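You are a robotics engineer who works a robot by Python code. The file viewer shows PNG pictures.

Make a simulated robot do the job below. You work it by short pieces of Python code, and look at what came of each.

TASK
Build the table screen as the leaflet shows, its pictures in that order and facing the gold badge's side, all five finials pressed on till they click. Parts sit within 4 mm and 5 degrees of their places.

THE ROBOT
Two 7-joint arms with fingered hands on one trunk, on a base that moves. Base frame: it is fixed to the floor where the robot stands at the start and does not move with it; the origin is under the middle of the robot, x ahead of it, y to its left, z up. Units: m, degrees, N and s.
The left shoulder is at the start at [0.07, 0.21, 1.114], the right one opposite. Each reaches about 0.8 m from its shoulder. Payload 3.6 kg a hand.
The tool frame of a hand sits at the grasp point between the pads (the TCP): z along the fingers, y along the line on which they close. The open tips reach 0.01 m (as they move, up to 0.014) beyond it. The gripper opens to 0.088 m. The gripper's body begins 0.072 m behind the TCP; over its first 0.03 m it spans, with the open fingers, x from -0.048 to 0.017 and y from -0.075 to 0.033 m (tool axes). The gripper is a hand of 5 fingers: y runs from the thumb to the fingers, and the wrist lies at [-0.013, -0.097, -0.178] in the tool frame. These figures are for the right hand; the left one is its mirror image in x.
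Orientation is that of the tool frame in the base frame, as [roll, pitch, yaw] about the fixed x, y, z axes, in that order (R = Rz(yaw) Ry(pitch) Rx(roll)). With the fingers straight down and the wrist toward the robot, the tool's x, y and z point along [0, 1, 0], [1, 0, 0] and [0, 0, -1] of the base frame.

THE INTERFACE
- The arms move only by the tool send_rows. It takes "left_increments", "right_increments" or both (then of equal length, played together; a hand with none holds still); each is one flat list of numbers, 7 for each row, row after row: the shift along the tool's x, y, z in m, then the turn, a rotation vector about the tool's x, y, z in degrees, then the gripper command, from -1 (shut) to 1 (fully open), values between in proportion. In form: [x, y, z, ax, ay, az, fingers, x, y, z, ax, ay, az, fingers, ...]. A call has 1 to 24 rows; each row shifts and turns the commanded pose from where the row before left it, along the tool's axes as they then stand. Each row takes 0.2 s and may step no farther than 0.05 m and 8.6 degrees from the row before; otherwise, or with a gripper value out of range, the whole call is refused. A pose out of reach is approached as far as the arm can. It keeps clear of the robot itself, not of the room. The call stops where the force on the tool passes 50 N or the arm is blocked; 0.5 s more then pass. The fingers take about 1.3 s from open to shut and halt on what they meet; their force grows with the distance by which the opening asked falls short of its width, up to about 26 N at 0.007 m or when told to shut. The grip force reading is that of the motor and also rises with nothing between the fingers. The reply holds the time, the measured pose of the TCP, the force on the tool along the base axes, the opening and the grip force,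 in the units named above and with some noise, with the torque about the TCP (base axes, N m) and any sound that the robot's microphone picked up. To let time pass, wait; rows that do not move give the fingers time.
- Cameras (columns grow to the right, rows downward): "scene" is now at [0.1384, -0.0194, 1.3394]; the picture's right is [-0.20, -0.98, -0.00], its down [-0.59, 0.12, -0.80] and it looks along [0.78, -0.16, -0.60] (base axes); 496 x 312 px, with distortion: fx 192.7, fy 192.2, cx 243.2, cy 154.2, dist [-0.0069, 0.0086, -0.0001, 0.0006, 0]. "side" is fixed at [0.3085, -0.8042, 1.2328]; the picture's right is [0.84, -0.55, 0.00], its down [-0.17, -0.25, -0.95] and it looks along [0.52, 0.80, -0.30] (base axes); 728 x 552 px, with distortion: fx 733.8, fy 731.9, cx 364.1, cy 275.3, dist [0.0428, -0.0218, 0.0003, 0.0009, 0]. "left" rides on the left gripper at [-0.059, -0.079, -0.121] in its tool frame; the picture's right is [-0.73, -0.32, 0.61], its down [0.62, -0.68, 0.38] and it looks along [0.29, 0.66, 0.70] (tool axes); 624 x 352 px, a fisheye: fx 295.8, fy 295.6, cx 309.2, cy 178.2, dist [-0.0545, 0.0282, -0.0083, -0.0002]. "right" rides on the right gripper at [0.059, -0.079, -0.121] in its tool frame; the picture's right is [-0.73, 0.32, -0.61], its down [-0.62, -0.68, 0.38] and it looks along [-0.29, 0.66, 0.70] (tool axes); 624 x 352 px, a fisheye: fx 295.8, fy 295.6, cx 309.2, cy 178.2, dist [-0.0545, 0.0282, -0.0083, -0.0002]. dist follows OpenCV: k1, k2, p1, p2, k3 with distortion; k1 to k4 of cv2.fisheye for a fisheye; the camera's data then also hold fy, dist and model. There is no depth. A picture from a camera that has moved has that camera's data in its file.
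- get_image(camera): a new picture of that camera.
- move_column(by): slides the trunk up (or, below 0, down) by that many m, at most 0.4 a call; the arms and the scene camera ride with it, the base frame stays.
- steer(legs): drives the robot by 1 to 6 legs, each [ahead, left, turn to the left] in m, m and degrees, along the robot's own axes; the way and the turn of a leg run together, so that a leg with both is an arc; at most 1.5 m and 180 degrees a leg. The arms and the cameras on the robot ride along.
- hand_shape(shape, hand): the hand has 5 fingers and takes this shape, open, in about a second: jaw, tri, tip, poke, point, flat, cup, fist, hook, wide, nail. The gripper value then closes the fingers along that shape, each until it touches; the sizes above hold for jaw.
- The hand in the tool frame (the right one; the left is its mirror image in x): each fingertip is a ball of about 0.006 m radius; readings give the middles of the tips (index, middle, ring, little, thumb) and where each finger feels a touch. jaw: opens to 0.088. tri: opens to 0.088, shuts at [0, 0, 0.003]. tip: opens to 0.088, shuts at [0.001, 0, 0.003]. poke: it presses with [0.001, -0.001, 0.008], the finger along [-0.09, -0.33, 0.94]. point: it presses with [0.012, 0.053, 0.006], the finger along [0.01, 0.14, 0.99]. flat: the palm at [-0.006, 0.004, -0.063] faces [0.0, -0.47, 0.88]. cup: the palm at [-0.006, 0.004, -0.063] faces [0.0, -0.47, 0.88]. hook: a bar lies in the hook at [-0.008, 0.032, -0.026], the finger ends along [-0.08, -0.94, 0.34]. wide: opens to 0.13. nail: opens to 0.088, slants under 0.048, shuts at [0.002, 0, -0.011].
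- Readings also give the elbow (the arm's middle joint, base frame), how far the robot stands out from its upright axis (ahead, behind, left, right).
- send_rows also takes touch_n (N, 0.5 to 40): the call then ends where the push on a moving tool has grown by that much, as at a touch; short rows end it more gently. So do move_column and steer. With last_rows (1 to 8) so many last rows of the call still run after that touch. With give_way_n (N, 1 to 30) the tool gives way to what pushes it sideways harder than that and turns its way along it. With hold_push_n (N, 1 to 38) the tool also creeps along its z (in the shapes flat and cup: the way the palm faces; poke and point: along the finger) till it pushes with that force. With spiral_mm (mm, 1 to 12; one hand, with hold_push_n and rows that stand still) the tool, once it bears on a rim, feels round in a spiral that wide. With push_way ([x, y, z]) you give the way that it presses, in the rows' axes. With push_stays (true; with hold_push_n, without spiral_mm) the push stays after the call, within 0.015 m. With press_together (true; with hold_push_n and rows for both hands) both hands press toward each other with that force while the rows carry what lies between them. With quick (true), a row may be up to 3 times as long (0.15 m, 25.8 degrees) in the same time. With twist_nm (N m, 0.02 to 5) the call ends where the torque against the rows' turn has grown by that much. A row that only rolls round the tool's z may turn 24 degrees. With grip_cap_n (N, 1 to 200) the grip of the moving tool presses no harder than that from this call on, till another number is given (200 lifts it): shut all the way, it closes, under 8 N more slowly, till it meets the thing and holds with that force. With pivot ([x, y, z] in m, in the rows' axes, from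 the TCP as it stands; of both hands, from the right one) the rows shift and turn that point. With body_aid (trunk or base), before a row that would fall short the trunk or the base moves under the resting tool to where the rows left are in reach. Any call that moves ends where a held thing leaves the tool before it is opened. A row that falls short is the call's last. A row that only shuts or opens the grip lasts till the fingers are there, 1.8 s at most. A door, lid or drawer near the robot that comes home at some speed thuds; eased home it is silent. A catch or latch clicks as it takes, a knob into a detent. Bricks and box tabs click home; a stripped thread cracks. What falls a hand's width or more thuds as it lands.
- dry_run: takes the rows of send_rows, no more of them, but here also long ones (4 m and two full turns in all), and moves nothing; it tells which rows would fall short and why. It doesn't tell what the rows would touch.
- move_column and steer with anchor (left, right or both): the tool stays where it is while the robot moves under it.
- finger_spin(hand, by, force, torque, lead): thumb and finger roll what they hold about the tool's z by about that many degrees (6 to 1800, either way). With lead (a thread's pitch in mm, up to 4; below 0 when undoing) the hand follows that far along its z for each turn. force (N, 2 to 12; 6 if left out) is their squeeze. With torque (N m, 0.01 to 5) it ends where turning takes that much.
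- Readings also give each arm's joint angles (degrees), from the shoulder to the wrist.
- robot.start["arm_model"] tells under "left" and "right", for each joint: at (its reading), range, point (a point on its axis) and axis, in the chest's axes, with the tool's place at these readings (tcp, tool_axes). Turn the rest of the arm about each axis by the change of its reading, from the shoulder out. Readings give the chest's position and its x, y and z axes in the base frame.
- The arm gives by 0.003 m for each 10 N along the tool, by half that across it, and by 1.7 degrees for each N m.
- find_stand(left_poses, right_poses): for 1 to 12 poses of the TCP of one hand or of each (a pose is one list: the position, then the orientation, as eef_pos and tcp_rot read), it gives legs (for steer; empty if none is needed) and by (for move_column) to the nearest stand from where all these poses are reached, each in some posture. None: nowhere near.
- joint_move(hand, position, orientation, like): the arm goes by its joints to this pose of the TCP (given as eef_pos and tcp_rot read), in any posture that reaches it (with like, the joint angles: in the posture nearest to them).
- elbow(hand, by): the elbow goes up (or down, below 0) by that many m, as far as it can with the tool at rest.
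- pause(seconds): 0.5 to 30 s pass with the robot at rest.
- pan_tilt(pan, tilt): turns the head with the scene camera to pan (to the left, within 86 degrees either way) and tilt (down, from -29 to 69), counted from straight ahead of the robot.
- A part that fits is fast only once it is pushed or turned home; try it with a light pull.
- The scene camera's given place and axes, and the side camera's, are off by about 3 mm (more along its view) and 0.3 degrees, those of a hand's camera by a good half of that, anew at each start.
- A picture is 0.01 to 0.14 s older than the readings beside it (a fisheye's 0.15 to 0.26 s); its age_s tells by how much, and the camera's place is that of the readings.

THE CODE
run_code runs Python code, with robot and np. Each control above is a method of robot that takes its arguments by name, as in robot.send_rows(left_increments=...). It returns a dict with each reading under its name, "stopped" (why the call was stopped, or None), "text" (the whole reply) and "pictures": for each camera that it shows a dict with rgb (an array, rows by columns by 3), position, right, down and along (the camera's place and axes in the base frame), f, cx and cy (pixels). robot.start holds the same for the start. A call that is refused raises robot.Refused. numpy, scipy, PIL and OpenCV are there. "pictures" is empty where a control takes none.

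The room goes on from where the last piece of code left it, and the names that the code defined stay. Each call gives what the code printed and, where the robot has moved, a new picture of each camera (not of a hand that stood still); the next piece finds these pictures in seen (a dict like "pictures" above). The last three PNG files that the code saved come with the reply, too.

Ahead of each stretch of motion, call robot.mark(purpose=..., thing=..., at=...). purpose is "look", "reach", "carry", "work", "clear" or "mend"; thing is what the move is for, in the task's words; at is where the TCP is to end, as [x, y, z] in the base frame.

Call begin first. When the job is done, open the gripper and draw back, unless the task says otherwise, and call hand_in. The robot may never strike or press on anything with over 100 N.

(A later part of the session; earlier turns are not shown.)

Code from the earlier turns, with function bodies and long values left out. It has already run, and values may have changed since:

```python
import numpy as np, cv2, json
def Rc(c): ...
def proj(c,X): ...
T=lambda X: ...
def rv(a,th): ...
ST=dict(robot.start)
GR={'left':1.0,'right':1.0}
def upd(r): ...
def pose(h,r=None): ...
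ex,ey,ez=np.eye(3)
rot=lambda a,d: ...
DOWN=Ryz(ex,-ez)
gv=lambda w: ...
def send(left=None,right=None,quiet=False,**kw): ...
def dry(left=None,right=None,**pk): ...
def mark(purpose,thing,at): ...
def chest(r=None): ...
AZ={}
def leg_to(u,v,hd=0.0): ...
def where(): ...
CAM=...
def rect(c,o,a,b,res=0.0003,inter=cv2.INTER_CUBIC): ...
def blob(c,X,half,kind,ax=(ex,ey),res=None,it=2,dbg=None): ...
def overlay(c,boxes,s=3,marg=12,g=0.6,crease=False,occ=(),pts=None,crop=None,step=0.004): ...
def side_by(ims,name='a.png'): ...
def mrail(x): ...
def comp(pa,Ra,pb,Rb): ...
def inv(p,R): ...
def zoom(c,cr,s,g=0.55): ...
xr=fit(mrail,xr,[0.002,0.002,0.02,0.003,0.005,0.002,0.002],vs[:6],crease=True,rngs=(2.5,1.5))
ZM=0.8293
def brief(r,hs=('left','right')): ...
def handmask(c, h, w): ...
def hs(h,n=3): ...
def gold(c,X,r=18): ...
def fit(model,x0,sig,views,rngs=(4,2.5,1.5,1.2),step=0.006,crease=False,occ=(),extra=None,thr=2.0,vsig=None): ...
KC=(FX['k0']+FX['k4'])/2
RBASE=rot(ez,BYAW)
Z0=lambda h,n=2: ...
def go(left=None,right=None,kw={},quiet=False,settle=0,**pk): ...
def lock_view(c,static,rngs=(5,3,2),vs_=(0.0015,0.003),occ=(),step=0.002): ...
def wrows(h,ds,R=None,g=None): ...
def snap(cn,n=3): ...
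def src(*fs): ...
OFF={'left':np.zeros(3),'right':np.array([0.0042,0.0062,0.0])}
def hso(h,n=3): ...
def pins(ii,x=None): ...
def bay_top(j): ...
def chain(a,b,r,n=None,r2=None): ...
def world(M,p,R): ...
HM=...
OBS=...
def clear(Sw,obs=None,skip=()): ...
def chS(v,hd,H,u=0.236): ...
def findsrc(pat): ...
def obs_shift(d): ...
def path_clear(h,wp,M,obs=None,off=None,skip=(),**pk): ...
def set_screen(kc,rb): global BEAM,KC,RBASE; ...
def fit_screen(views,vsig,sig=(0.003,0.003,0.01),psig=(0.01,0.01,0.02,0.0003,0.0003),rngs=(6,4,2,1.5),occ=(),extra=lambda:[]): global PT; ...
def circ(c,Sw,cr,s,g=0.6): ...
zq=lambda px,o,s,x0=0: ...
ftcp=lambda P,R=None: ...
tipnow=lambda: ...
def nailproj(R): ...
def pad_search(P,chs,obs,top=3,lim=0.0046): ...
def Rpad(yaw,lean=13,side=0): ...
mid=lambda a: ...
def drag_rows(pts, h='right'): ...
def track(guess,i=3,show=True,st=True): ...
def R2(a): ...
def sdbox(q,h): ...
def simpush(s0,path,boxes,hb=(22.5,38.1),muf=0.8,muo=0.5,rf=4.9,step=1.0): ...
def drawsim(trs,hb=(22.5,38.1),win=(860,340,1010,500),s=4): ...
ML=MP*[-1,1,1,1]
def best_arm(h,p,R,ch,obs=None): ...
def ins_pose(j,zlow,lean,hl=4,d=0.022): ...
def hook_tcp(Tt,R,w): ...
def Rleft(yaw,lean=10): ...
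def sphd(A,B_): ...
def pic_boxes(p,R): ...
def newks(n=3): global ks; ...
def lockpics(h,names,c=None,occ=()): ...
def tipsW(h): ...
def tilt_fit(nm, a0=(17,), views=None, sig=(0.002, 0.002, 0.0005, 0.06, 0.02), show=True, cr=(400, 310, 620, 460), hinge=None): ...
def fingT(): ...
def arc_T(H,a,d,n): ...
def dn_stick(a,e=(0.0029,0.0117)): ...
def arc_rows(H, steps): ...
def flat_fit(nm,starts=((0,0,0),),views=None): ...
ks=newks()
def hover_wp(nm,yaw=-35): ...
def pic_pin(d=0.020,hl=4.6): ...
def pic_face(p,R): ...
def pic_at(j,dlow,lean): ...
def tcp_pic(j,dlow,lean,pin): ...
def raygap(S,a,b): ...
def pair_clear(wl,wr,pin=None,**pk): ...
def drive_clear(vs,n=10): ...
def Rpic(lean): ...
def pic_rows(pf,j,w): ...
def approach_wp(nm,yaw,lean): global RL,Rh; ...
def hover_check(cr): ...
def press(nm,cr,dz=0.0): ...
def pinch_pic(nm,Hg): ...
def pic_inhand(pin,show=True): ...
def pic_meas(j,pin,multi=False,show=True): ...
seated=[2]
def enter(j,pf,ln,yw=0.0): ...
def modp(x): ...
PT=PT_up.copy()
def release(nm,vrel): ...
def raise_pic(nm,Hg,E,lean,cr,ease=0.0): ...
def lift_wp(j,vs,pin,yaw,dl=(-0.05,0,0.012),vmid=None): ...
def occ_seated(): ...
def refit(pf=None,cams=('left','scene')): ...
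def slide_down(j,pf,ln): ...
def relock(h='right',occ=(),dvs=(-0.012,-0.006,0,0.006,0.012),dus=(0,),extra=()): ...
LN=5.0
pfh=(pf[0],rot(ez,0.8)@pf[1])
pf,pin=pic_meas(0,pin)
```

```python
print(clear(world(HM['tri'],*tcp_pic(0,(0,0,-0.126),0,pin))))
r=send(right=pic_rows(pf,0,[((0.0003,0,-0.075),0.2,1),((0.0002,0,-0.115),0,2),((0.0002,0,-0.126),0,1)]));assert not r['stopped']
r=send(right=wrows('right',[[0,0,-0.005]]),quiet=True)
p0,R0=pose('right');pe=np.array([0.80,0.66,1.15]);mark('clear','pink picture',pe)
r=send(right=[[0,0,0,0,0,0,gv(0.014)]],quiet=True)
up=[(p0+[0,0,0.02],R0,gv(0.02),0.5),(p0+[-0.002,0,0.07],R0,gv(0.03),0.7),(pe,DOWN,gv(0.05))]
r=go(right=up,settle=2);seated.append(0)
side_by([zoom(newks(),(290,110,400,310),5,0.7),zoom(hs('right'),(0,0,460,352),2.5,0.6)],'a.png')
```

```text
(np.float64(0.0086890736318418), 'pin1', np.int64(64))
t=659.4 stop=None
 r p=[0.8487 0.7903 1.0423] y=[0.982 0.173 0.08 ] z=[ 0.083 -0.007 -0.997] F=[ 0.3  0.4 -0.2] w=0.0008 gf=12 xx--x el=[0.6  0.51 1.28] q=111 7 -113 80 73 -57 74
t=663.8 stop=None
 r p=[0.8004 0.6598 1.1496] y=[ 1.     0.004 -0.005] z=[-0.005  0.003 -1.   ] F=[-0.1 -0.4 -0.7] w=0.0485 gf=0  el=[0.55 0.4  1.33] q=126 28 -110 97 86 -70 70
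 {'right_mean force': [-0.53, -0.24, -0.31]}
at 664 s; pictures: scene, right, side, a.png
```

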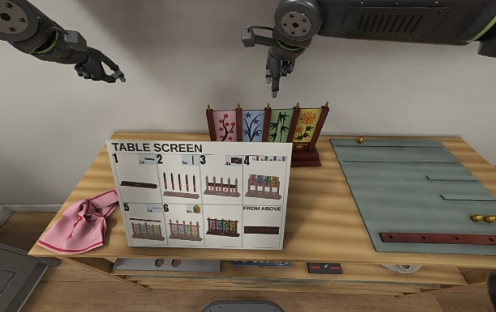

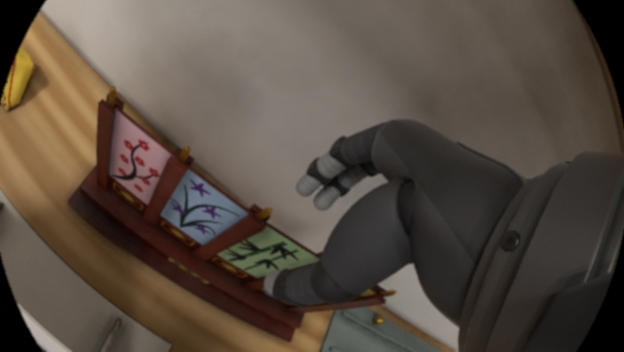

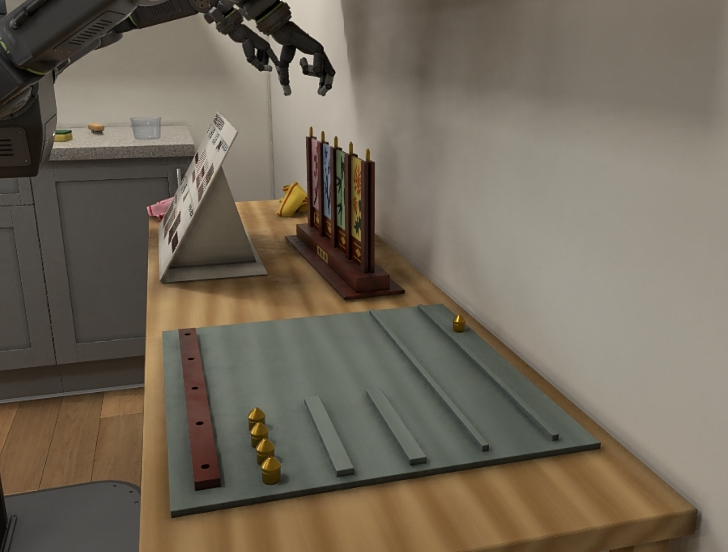

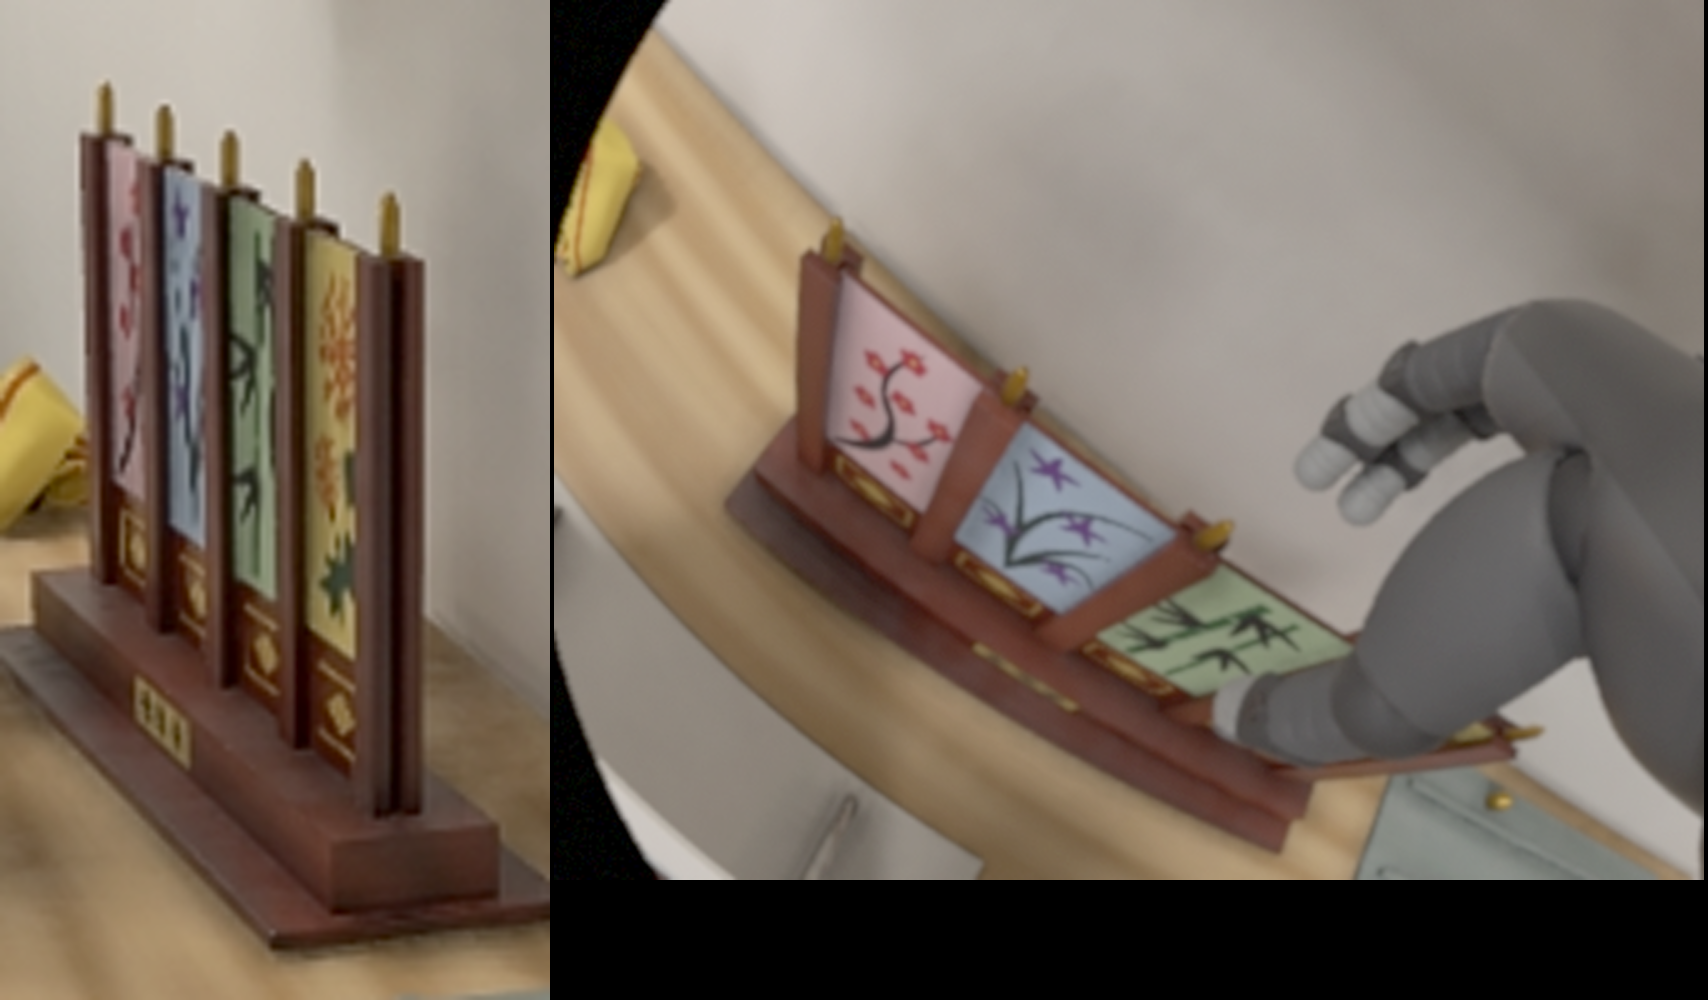

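```python
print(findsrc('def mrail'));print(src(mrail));print(xr);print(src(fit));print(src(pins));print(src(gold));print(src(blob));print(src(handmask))
ob={k:o for k,o in OBS.items() if k not in('pics','railA','railB')}
for ub in (0.0,0.06,0.12,0.18,0.236):
    ch=chS(0.145,0,1.176,ub);print(ub,[best_arm(h,np.array([0.555,0.145+s*0.132,z]),DOWN,ch,ob) for h,s in (('left',1),('right',-1)) for z in (0.84,0.95)])
for vs,hd in ((0.66,0),(0.63,3),(0.66,3)):
    ch=chS(vs,hd,1.176,0.236);print(vs,hd,[best_arm(h,bay_top(j)+[du,0,z],RBASE@DOWN,ch,ob) for h,j in (('left',0),('right',3)) for du,z in ((-0.06,0.08),(0,0.045),(0,0.008))])
```

```text
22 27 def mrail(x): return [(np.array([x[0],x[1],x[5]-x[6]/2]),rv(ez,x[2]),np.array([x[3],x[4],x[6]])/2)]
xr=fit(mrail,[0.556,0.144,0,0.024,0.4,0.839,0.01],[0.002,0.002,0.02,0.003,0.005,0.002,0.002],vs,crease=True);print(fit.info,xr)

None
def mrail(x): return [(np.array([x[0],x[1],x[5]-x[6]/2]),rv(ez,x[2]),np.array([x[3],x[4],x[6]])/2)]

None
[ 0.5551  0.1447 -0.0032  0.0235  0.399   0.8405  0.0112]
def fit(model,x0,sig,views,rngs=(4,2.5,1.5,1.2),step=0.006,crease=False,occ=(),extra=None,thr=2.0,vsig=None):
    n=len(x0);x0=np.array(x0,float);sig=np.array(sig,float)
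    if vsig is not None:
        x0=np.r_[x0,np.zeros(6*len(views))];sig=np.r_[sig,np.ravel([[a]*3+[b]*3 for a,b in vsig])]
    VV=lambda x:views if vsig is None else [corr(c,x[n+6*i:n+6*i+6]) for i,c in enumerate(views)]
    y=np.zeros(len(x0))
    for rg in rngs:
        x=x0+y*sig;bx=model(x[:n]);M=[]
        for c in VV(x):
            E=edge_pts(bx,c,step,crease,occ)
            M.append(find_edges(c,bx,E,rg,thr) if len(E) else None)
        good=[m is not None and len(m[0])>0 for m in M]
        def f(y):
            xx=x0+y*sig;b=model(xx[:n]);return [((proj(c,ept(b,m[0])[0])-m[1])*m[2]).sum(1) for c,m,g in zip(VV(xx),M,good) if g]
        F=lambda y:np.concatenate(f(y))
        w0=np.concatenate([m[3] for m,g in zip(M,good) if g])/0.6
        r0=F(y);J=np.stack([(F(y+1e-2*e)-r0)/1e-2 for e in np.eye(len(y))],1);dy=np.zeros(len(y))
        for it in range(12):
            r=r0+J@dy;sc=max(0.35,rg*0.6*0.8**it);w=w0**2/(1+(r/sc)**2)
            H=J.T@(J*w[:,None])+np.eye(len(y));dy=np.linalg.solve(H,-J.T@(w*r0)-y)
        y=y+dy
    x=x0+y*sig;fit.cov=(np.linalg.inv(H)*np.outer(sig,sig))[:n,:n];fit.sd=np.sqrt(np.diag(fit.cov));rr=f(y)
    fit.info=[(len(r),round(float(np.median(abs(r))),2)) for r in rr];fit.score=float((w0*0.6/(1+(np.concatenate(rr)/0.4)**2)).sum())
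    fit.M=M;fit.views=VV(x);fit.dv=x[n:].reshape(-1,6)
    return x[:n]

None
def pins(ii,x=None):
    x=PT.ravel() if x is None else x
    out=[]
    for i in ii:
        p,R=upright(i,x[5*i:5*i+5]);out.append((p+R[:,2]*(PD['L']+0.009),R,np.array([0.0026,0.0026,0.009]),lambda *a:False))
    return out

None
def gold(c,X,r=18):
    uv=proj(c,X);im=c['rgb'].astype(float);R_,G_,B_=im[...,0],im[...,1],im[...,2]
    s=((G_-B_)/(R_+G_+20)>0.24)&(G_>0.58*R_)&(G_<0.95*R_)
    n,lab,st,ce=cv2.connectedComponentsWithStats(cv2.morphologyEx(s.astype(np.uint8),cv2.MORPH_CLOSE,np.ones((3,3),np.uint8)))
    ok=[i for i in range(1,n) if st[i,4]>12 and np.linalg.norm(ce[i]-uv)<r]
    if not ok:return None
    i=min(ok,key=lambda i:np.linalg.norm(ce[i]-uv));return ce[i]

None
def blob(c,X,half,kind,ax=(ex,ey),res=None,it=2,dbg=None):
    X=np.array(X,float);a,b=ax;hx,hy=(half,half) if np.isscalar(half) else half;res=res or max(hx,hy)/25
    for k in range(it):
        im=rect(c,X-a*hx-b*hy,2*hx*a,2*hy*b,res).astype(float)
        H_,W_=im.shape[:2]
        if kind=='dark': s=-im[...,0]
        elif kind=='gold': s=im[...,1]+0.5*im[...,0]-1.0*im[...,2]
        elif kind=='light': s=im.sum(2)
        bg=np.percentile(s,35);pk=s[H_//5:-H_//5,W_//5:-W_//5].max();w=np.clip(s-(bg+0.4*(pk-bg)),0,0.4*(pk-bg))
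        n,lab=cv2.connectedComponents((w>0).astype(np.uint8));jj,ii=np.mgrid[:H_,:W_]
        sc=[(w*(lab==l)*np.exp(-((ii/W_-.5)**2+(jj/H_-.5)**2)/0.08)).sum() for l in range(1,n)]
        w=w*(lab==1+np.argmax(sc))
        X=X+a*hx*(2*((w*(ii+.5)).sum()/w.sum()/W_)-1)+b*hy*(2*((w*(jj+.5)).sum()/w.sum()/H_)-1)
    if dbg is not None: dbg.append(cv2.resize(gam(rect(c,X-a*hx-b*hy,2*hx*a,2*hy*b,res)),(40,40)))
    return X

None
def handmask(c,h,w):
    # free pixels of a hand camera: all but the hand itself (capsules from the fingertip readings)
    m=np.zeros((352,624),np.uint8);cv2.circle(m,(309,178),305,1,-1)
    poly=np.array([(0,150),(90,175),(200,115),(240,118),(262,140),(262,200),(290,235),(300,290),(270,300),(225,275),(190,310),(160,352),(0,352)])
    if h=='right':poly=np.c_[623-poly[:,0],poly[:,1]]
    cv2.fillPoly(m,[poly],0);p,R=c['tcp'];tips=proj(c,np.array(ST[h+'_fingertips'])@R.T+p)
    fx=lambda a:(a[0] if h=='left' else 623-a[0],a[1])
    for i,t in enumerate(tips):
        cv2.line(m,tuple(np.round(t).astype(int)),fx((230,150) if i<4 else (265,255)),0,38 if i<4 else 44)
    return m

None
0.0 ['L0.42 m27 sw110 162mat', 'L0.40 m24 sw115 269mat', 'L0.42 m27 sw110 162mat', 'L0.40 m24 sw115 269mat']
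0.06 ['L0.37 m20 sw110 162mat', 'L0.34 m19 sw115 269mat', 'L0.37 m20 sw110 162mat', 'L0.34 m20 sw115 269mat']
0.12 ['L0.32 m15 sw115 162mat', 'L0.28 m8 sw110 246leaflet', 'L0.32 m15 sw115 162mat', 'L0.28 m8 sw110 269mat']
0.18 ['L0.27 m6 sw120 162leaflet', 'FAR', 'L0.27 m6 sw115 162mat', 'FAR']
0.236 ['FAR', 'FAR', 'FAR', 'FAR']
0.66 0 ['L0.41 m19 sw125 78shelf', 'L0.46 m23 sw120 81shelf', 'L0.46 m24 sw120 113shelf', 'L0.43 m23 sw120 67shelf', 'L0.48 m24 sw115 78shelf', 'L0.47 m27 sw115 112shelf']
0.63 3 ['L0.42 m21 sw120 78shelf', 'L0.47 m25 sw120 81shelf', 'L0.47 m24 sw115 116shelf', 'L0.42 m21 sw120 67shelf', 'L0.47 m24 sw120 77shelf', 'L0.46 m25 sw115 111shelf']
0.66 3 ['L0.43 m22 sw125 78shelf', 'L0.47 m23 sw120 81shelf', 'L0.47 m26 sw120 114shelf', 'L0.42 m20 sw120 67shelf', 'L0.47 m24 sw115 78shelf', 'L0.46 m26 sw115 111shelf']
at 664 s; pictures: none, as the robot has not moved
```

```python
k=relock('right',dvs=(-0.003,0.003))
PT=PT*0.5;b=refit();PT_A=PT.copy();KC_A=KC.copy();RB_A=RBASE.copy()
def drive_clear2(u1,v1,n=30,MLx=None):
    c0=chest()[0];S=[]
    for h,M in (('left',ML if MLx is None else MLx),('right',HM['tri'])):
        p,R=pose(h);El=T(ST[h+'_elbow']);ch=chest();W=p+R@[(0.013 if h=='left' else -0.013),-0.097,-0.178];S0=ch[0]+ch[1]@AZ[h]['P'][1]
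        S+=[world(M,p,R),np.array(chain(W,El,0.036,r2=0.045)+[(*El,0.062)]+chain(El,S0,0.055)),np.c_[tipsW(h),[0.008]*5]]
    S=np.vstack(S);print('drive',min((clear(S+[t*(u1-c0[0]),t*(v1-c0[1]),0,0])[:2] for t in np.linspace(0,1,n)),key=lambda c:c[0]))
drive_clear2(0.04,0.198)
SR_,SL_=-0.044,0.150
mark('reach','top rail',(0.555,0.1447+SR_,0.84))
r=upd(robot.steer(legs=[leg_to(0.035,0.198,0)]));brief(r);where()
r=upd(robot.hand_shape(shape='tri',hand='left'));GR['left']=1.0;print(ST['left_fingertips'])
MLT=HM['tri']*[-1,1,1,1]
```

```text
right lock 742 [(1286, 0.25)] [2.8 4.7 0.3]
[(1004, 0.18), (631, 0.19), (555, 0.17), (521, 0.22)] KC [0.8598 0.6611 0.8556] yaw 3.15 sd [0.0001 0.0004 0.0007] views [[-0.0, 0.0, 0.0], [-0.4, 0.3, 0.3], [-2.6, -0.7, 1.6], [-1.7, 0.9, 3.2]]
tops [[0.2, -0.3], [-0.1, -0.0], [-0.4, 1.1], [-0.4, 1.6], [0.0, 0.9]]
drive (np.float64(0.04608719221167126), 'shelf')
t=667.2 stop=None
 l p=[0.5795 0.5041 1.1519] y=[ 1.    -0.009 -0.007] z=[-0.007 -0.002 -1.   ] F=[ 1.2 -0.1  0.4] w=0.0809 gf=0  el=[0.24 0.66 1.27] q=128 64 -110 104 86 -72 39
 r p=[0.6068 0.1226 1.1493] y=[ 1.    -0.009 -0.003] z=[-0.003  0.    -1.   ] F=[-0.5  1.1  0.3] w=0.0484 gf=0  el=[ 0.34 -0.14  1.33] q=126 28 -110 97 86 -70 70
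robot [0.0396 0.191 ] hd 0.3 chest [0.0444 0.1947 1.1783] [0.623, 0.267, 0.549, 0.4]
[[-0.0074, 0.0497, 0.0027], [0.0087, 0.0466, 0.004], [0.0213, -0.0066, -0.0476], [0.0303, -0.0072, -0.0534], [-0.0016, -0.047, 0.0012]]
at 668 s; pictures: scene, right, left, side
```

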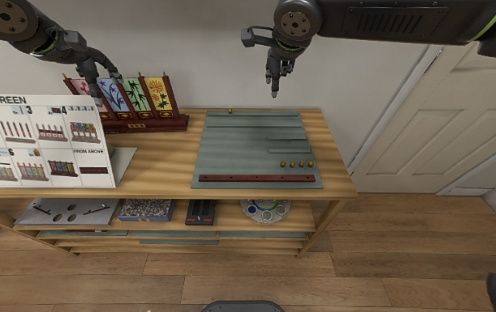

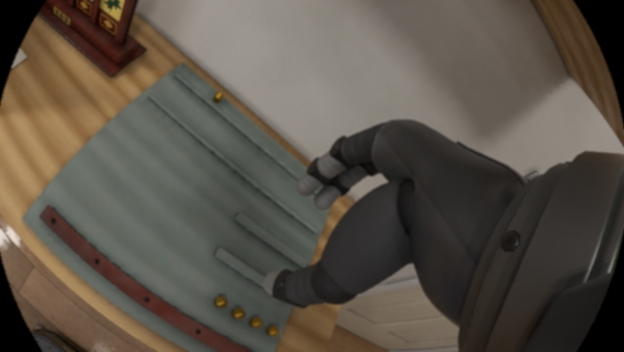

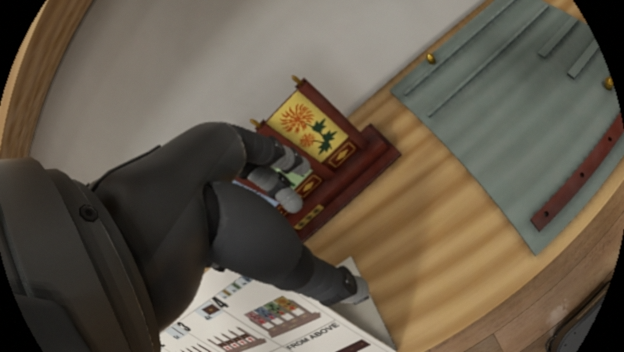

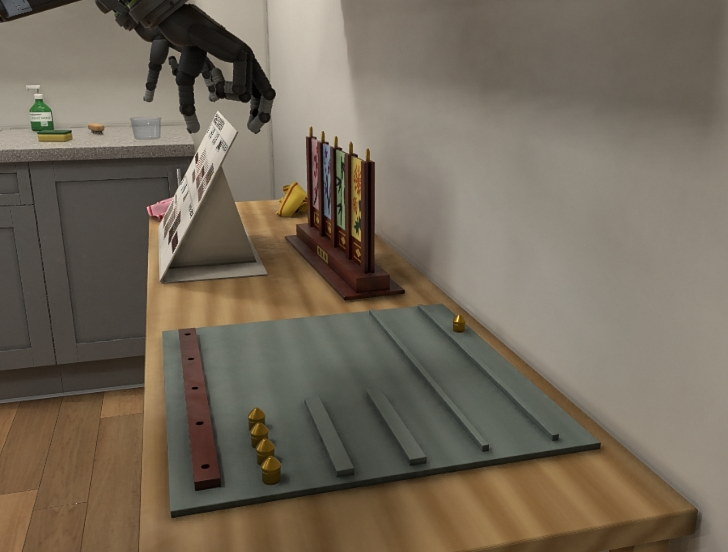

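```python
RL_,RW_,RH_=0.399,0.0235,0.0112
RAIL=(np.array([xr[0],xr[1],xr[5]-RH_/2]),rv(ez,xr[2]))
def rail_boxes(p,R): return [(p,R,np.array([RW_,RL_,RH_])/2,lambda ax,si,sj,vi,vj:bool(vi or vj) if ax!=2 else bool(vi!=vj))]
def rail_sil(p,R): return [(p,R,np.array([RW_,RL_,RH_])/2,lambda ax,si,sj,vi,vj:bool(vi!=vj))]
ML=MLT
gl=RAIL[0]+RAIL[1]@[0,SL_,0];gr=RAIL[0]+RAIL[1]@[0,SR_,0]
wl=[(np.array([0.57,0.40,1.05]),DOWN,gv(0.06)),(np.array([gl[0],gl[1]+0.01,0.92]),DOWN,gv(0.04)),(np.array([gl[0],gl[1],0.862]),DOWN,gv(0.04),0.5)]
wr=[(np.array([0.58,0.11,1.03]),DOWN,gv(0.048)),(np.array([gr[0],gr[1],0.92]),DOWN,gv(0.04)),(np.array([gr[0],gr[1],0.862]),DOWN,gv(0.04),0.5)]
pair_clear(wl,wr);dry(left=wl,right=wr)
FIN=[np.array([0.607,v_,ZM]) for v_ in (0.058,0.03,0,-0.03)]
SRw=world(HM['tri'],np.array([gr[0],gr[1],0.839]),DOWN);print(sphd(SRw,np.array([[*(f+[0,0,z]),r_] for f in FIN for z,r_ in ((0.009,0.0085),(0.015,0.0085),(0.025,0.004))])))
print(np.round(HM['tri'][35:]*1000,0)[::3])
```

```text
11 228/151leaflet 221/151leaflet 192/156leaflet 164/173leaflet 137/194leaflet 114/192mat 89/154mat 66/118mat 49/89mat 45/67mat 41/45mat 40/40mat
11 rows: every row is in reach
left fingertips at the last pose, as now bent (base frame): [[0.665, 0.095, 0.86], [0.669, 0.109, 0.859], [0.62, 0.139, 0.909], [0.622, 0.149, 0.914], [0.572, 0.132, 0.861]]
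right fingertips at the last pose, as now bent (base frame): [[0.591, -0.071, 0.858], [0.586, -0.084, 0.858], [0.547, -0.087, 0.909], [0.543, -0.096, 0.914], [0.529, -0.06, 0.859]]
(27, (np.int64(46), np.int64(2)))
[[  44.  -84. -129.    8.]
 [  59.  -84. -128.    8.]
 [ -23.   23.  -61.    8.]
 [ -23.   26.  -46.    8.]
 [ -23.   27.  -37.    7.]
 [ -23.   13.  -34.    7.]
 [ -37.   22.  -70.    8.]
 [ -37.   25.  -55.    8.]
 [ -37.   27.  -45.    7.]
 [ -37.   13.  -42.    7.]
 [   6.   22.  -70.    8.]
 [   6.   27.  -56.    8.]
 [   6.   31.  -43.    8.]
 [   6.   32.  -34.    7.]
 [   6.   27.  -22.    7.]
 [  -7.   22.  -70.    8.]
 [  -7.   27.  -56.    8.]
 [  -7.   31.  -43.    8.]
 [  -7.   32.  -34.    7.]
 [  -7.   27.  -22.    7.]
 [   2.  -33.  -55.    9.]
 [   1.  -28.  -38.    9.]
 [   0.  -24.  -22.    8.]]
at 670 s; pictures: scene, side
```

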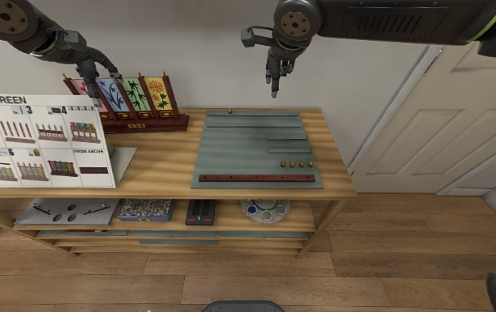

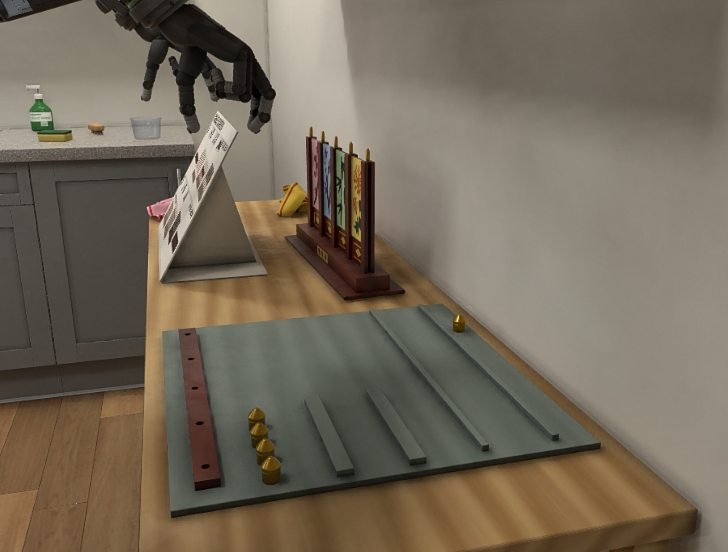

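```python
VIEW_A=[newks(6),hs('right',4),hs('left',4),snap('scene',4)]
r=go(left=wl,right=wr,settle=2,kw=dict(grip_cap_n=12))
OFF['left']=np.zeros(3);OFF['right']=np.zeros(3)
def hole_pts(p,R): return np.array([p+R@[0,s,RH_/2] for s in (0.176,0.088,0,-0.088,-0.176)])
def lockrail(h,rail,c=None):
    c=c or hso(h);k=lock_view(c,rail_sil(*rail),rngs=(8,5,3,2),vs_=(0.004,0.002))
    OFF[h]=comp(k['position'],Rc(k),*inv(*CAM[h]))[0]-comp(c['raw'],Rc(c),*inv(*CAM[h]))[0];print(h,fit.info,'OFF',(OFF[h]*1000).round(1),'rot',np.degrees(fit.dv[0,3:]).round(2));return k
kr=lockrail('right',RAIL);kl=lockrail('left',RAIL);newks()
def ov_holes(k,rail,s,crop):
    im=overlay(k,rail_boxes(*rail),s=s,crop=crop).copy()
    for X in hole_pts(*rail):
        for a in np.arange(0,6.28,0.4):
            q=proj(k,X+rail[1]@[0.004*np.cos(a),0.004*np.sin(a),0]);cv2.circle(im,(int((q[0]-crop[0]+.5)*s),int((q[1]-crop[1]+.5)*s)),1,(0,255,255),-1)
    return im
side_by([ov_holes(kl,RAIL,2.5,(240,0,624,352)),ov_holes(kr,RAIL,2.5,(0,0,384,352))],'b.png')
S_=np.c_[np.r_[tipsW('left')[[0,1,4]],tipsW('right')[[0,1,4]]],[0.0055]*6];side_by([circ(ks,S_,(130,280,290,440),6)],'a.png');print(S_[:,:3])
```

```text
t=678.4 stop=None
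 l p=[0.556  0.2959 0.863 ] y=[1.    0.003 0.005] z=[ 0.005  0.002 -1.   ] F=[-0.6 -0.8  0.2] w=0.0396 gf=0  el=[0.38 0.56 1.18] q=92 34 -119 112 39 -63 99
 r p=[0.5526 0.101  0.8597] y=[ 1.     0.002 -0.003] z=[-0.003 -0.    -1.   ] F=[ 0.3  0.4 -0.4] w=0.0390 gf=0  el=[ 0.39 -0.15  1.2 ] q=97 30 -126 112 40 -60 105
 {'left_mean force': [-0.07, 0.1, -0.29], 'right_mean force': [0.2, 0.22, 0.0]}
right [(339, 0.08)] OFF [-1.3 -2.2  2.4] rot [ 0.02 -0.05  0.06]
left [(238, 0.05)] OFF [-0.  -6.5  1.2] rot [0.02 0.01 0.04]
[[0.5827 0.282  0.8608]
 [0.5807 0.2963 0.8614]
 [0.5301 0.2893 0.8624]
 [0.5769 0.1063 0.8592]
 [0.5768 0.0918 0.859 ]
 [0.5261 0.0989 0.8595]]
at 678 s; pictures: scene, right, left, side, b.png, a.png
```

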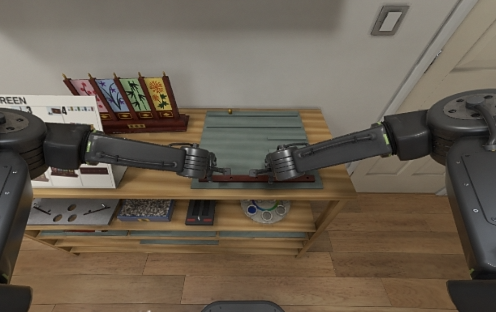

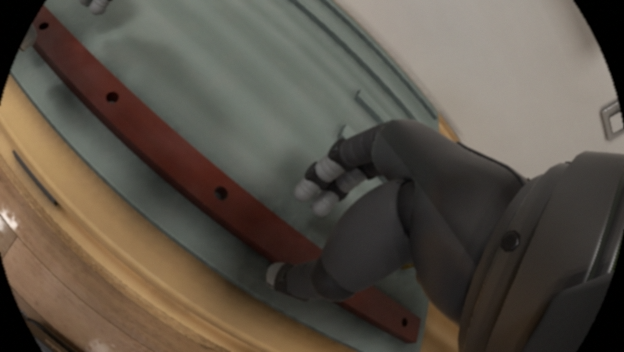

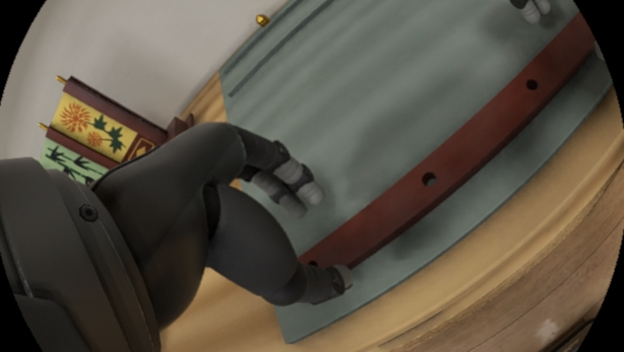

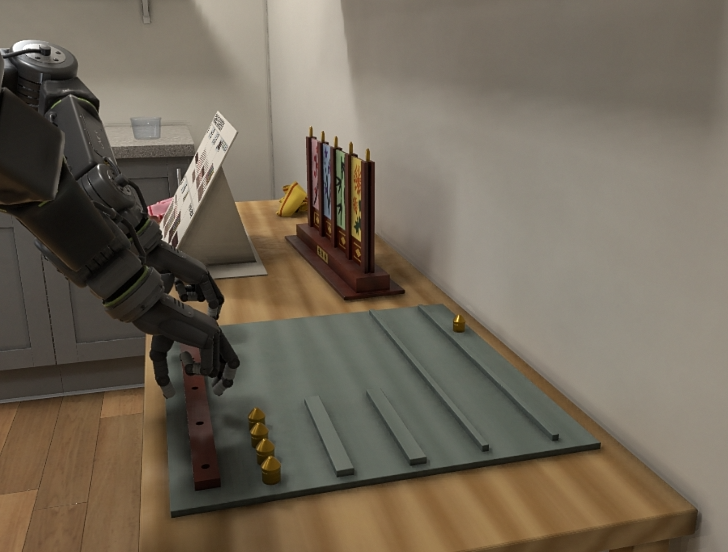

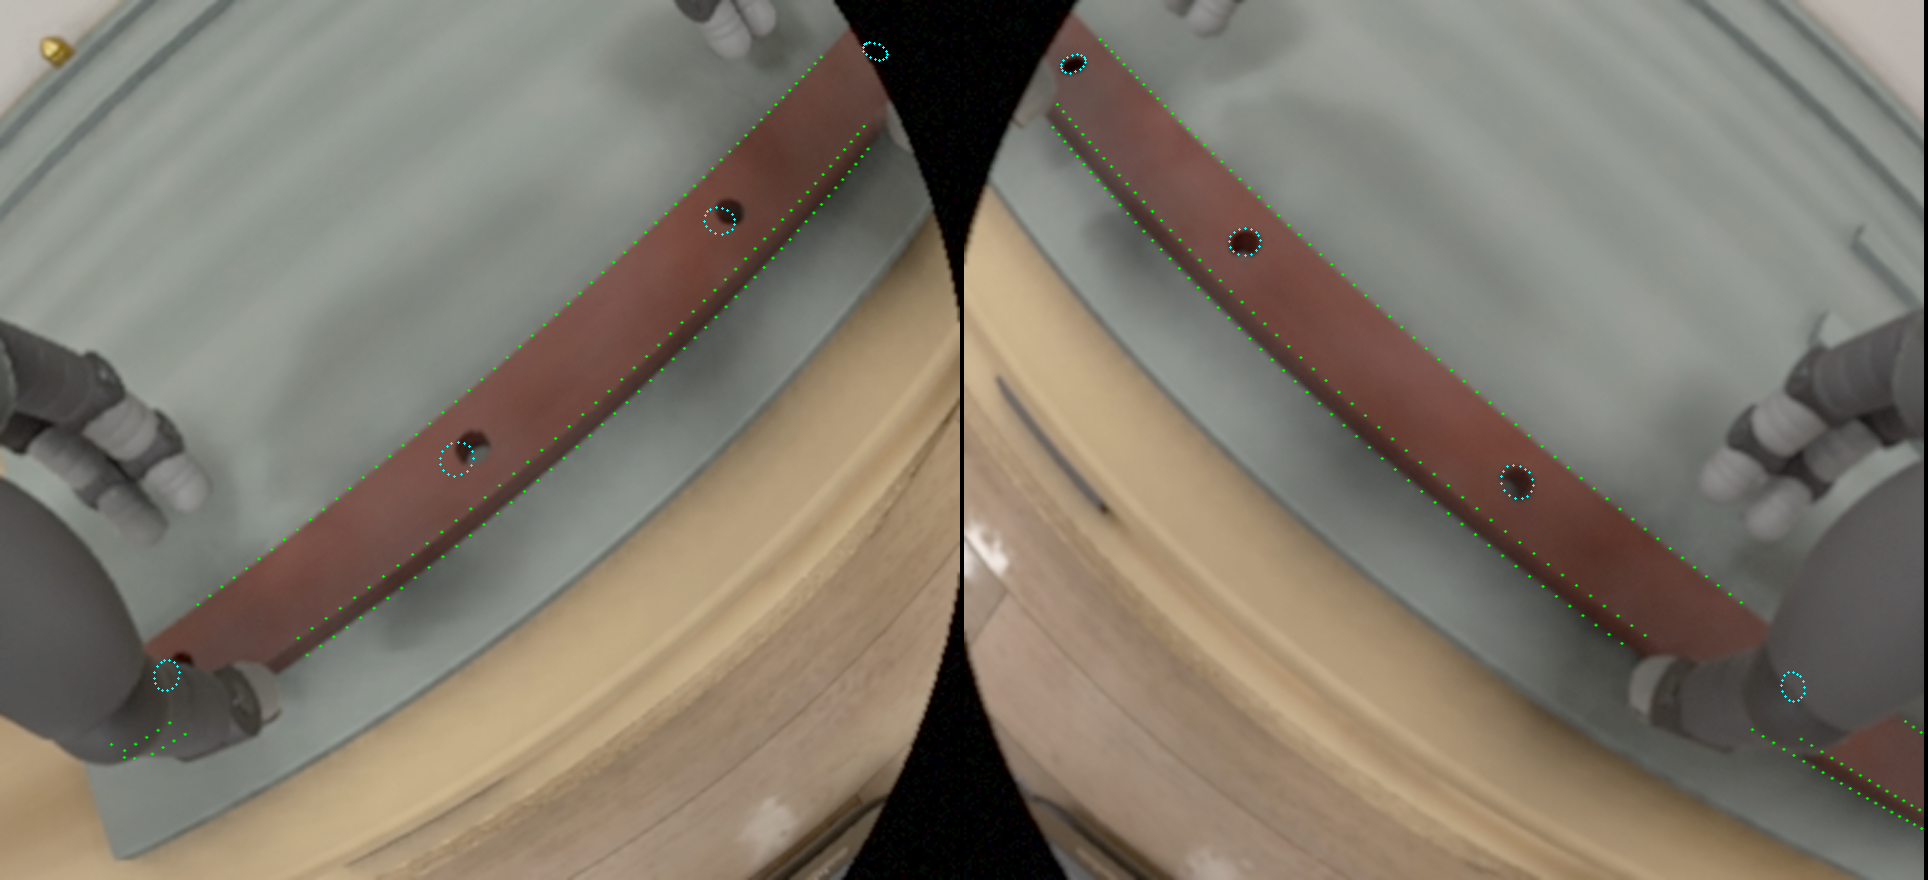

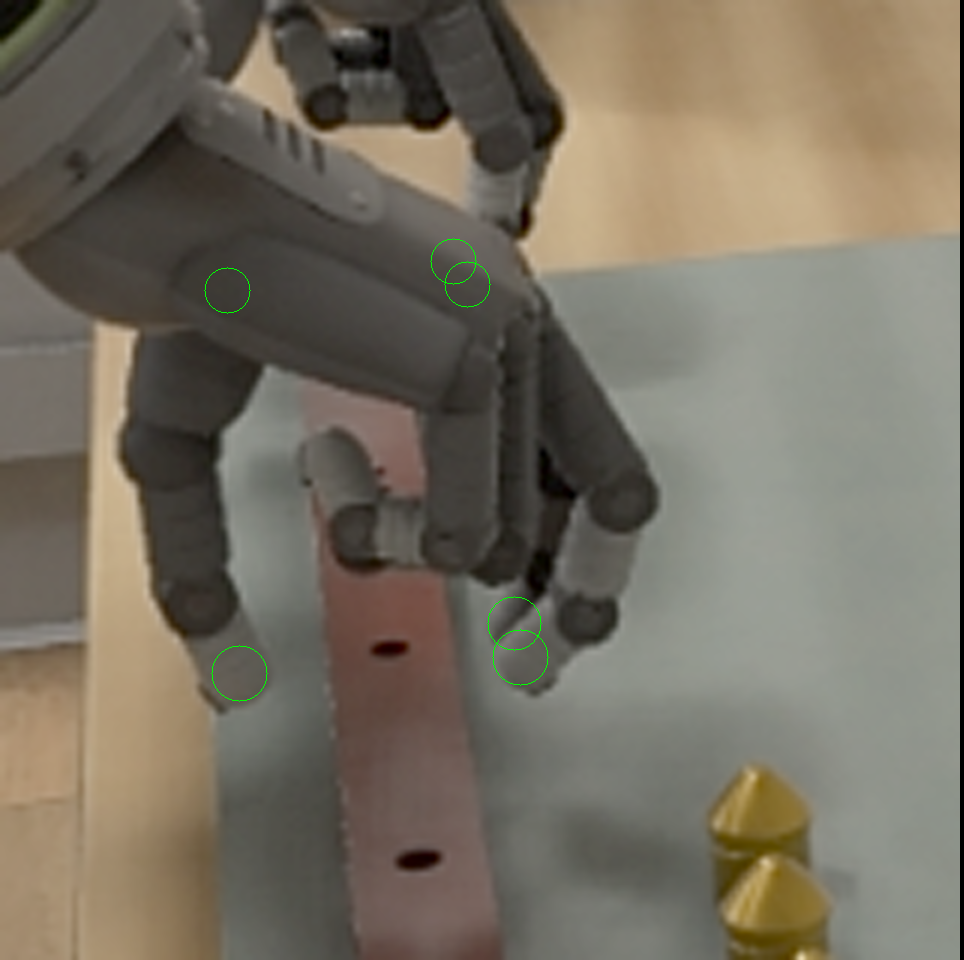

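```python
def rail_full(p,R): return rail_sil(p,R)+[(X+R@[0,0,0.0002],R,np.array([0.0035,0.0035,0.00005]),lambda ax,si,sj,vi,vj:bool(vi!=vj)) for X in hole_pts(p,R)]
def lockrail(h,rail,c=None,dvs=(0,)):
    c=c or hso(h);best=None
    for dv in dvs:
        fit(lambda x:rail_full(*rail),[0.],[1e-5],[dict(c,position=c['position']+[0,dv,0])],rngs=(5,3,2,1.5),step=0.003,vsig=[(0.004,0.002)])
        if best is None or fit.score>best[0]:best=(fit.score,fit.views[0],fit.info)
    k=best[1];OFF[h]=comp(k['position'],Rc(k),*inv(*CAM[h]))[0]-comp(c['raw'],Rc(c),*inv(*CAM[h]))[0];print(h,best[2],'OFF',(OFF[h]*1000).round(1));return k
kl=lockrail('left',RAIL,dvs=(0,0.003,0.006));kr=lockrail('right',RAIL)
def tips_ov(k,h,crop,s=4):
    im=ov_holes(k,RAIL,s,crop)
    for t in np.r_[tipsW('left')[[0,1,4]],tipsW('right')[[0,1,4]]]:
        q=proj(k,t);cv2.circle(im,(int((q[0]-crop[0]+.5)*s),int((q[1]-crop[1]+.5)*s)),int(0.0055*k['f']/np.linalg.norm(t-k['position'])*s),(255,255,0),1)
    return im
side_by([tips_ov(kl,'left',(240,0,600,320),2.7),tips_ov(kr,'right',(24,0,384,320),2.7)],'b.png')
print(tipsW('left')[[0,1,4]],tipsW('right')[[0,1,4]])
```

```text
left [(157, 0.04)] OFF [-0.  -7.   1.2]
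right [(223, 0.09)] OFF [-1.3 -2.3  2.4]
[[0.5827 0.2815 0.8608]
 [0.5807 0.2958 0.8614]
 [0.5301 0.2888 0.8624]] [[0.5769 0.1062 0.8592]
 [0.5768 0.0917 0.859 ]
 [0.5261 0.0988 0.8595]]
at 678 s; pictures: b.png
```

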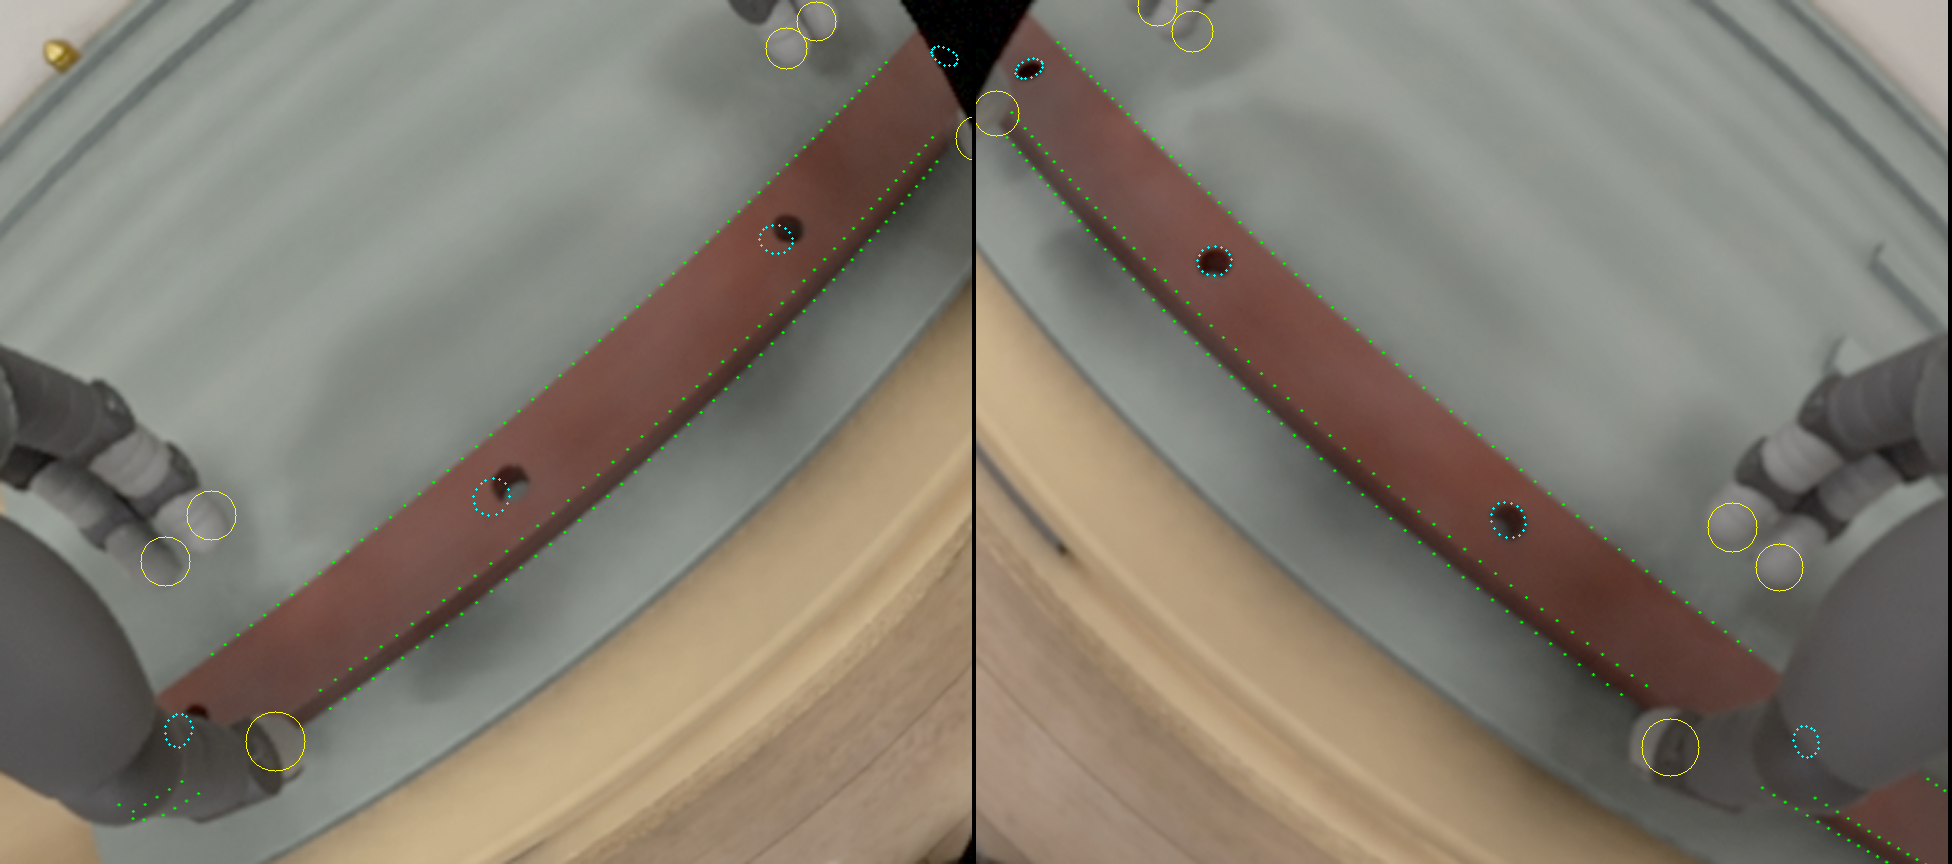

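```python
OFF['left']=np.array([0,-0.0015,0.0012])
def pinch_mid(h): t=tipsW(h);return (t[0]+t[1])/4+t[2+2]/2
dl=np.array([gl[0],pinch_mid('left')[1],0.8390])-pinch_mid('left');dr=np.array([gr[0],gr[1],0.8390])-pinch_mid('right');print(dl,dr)
F=lambda d_:[d_*[a,a,k] for a,k in zip((0.6,0.4,0,0),(0.3,0.35,0.22,0.13))]
r=send(left=wrows('left',F(dl))+Z0('left',2),right=wrows('right',F(dr))+Z0('right',2))
def hole_find(c,X,R,r0=0.0037,half=0.007):
    res=0.0002;h2=half+r0+0.002;a,b=R[:,0],R[:,1];im=rect(c,X-a*h2-b*h2,2*h2*a,2*h2*b,res).astype(np.float32)
    s=cv2.GaussianBlur(im[...,0]-0.8*im[...,1],(0,0),1);n=int((r0+0.002)/res);yy,xx=np.mgrid[-n:n+1,-n:n+1];rr=np.hypot(xx,yy)*res
    K=((rr>r0)&(rr<r0+0.0018))/((rr>r0)&(rr<r0+0.0018)).sum()-((rr<r0)&(rr>r0-0.0018))/((rr<r0)&(rr>r0-0.0018)).sum()
    m=cv2.matchTemplate(s,K.astype(np.float32),cv2.TM_CCORR);j,i=np.unravel_index(m.argmax(),m.shape)
    return X+a*((i+n+.5)*res-h2)+b*((j+n+.5)*res-h2),float(m.max())
def lockrail(h,rail,c=None,holes=None):
    c=c or hso(h);holes=holes or {'left':(1,2),'right':(1,2)}[h]
    fit(lambda x:rail_sil(*rail),[0.],[1e-5],[c],rngs=(6,4,2,1.5),step=0.003,vsig=[(0.004,0.002)]);k=fit.views[0]
    hp=hole_pts(*rail);o=[hole_find(k,hp[i],rail[1]) for i in holes];e=np.array([rail[1].T@(x[0]-hp[i]) for x,i in zip(o,holes)])
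    k=dict(k,position=k['position']-rail[1][:,1]*e[:,1].mean())
    OFF[h]=comp(k['position'],Rc(k),*inv(*CAM[h]))[0]-comp(c['raw'],Rc(c),*inv(*CAM[h]))[0];print(h,fit.info,'holes',(e[:,:2]*1000).round(1).tolist(),[round(x[1]) for x in o],'OFF',(OFF[h]*1000).round(1));return k
kl=lockrail('left',RAIL);kr=lockrail('right',RAIL);newks(5)
side_by([tips_ov(kl,'left',(240,0,600,320),2.7),tips_ov(kr,'right',(24,0,384,320),2.7)],'b.png')
S_=np.c_[np.r_[tipsW('left')[[0,1,4]],tipsW('right')[[0,1,4]]],[0.0055]*6];side_by([circ(ks,S_,(130,310,270,440),7)],'a.png');print(S_[:,:3])
```

```text
[-0.0004  0.     -0.0227] [ 0.0035  0.0019 -0.0203]
t=679.7 stop=None
 l p=[0.5571 0.296  0.8403] y=[1.    0.003 0.005] z=[ 0.005  0.004 -1.   ] F=[-0.5 -0.7  0.1] w=0.0397 gf=0  el=[0.38 0.55 1.16] q=90 33 -120 109 36 -61 100
 r p=[0.5561 0.1032 0.8407] y=[ 1.     0.002 -0.003] z=[-0.003 -0.    -1.   ] F=[ 0.3 -0.2 -0.1] w=0.0390 gf=0  el=[ 0.39 -0.14  1.19] q=95 28 -127 109 38 -58 106
 {'left_mean force': [-0.3, 0.06, -0.16], 'right_mean force': [-0.3, -0.15, -0.38]}
left [(133, 0.04)] holes [[-0.6, -0.4], [-0.4, -0.4]] [17, 17] OFF [-1.8 -1.1  1.4]
right [(212, 0.07)] holes [[-0.6, 0.0], [-0.4, 0.2]] [15, 18] OFF [-0.8 -0.   2.5]
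[[0.582  0.2875 0.8383]
 [0.5801 0.3018 0.839 ]
 [0.5295 0.2949 0.8399]
 [0.5809 0.1108 0.8403]
 [0.5807 0.0963 0.8401]
 [0.53   0.1034 0.8406]]
at 680 s; pictures: scene, right, left, side, b.png, a.png
```

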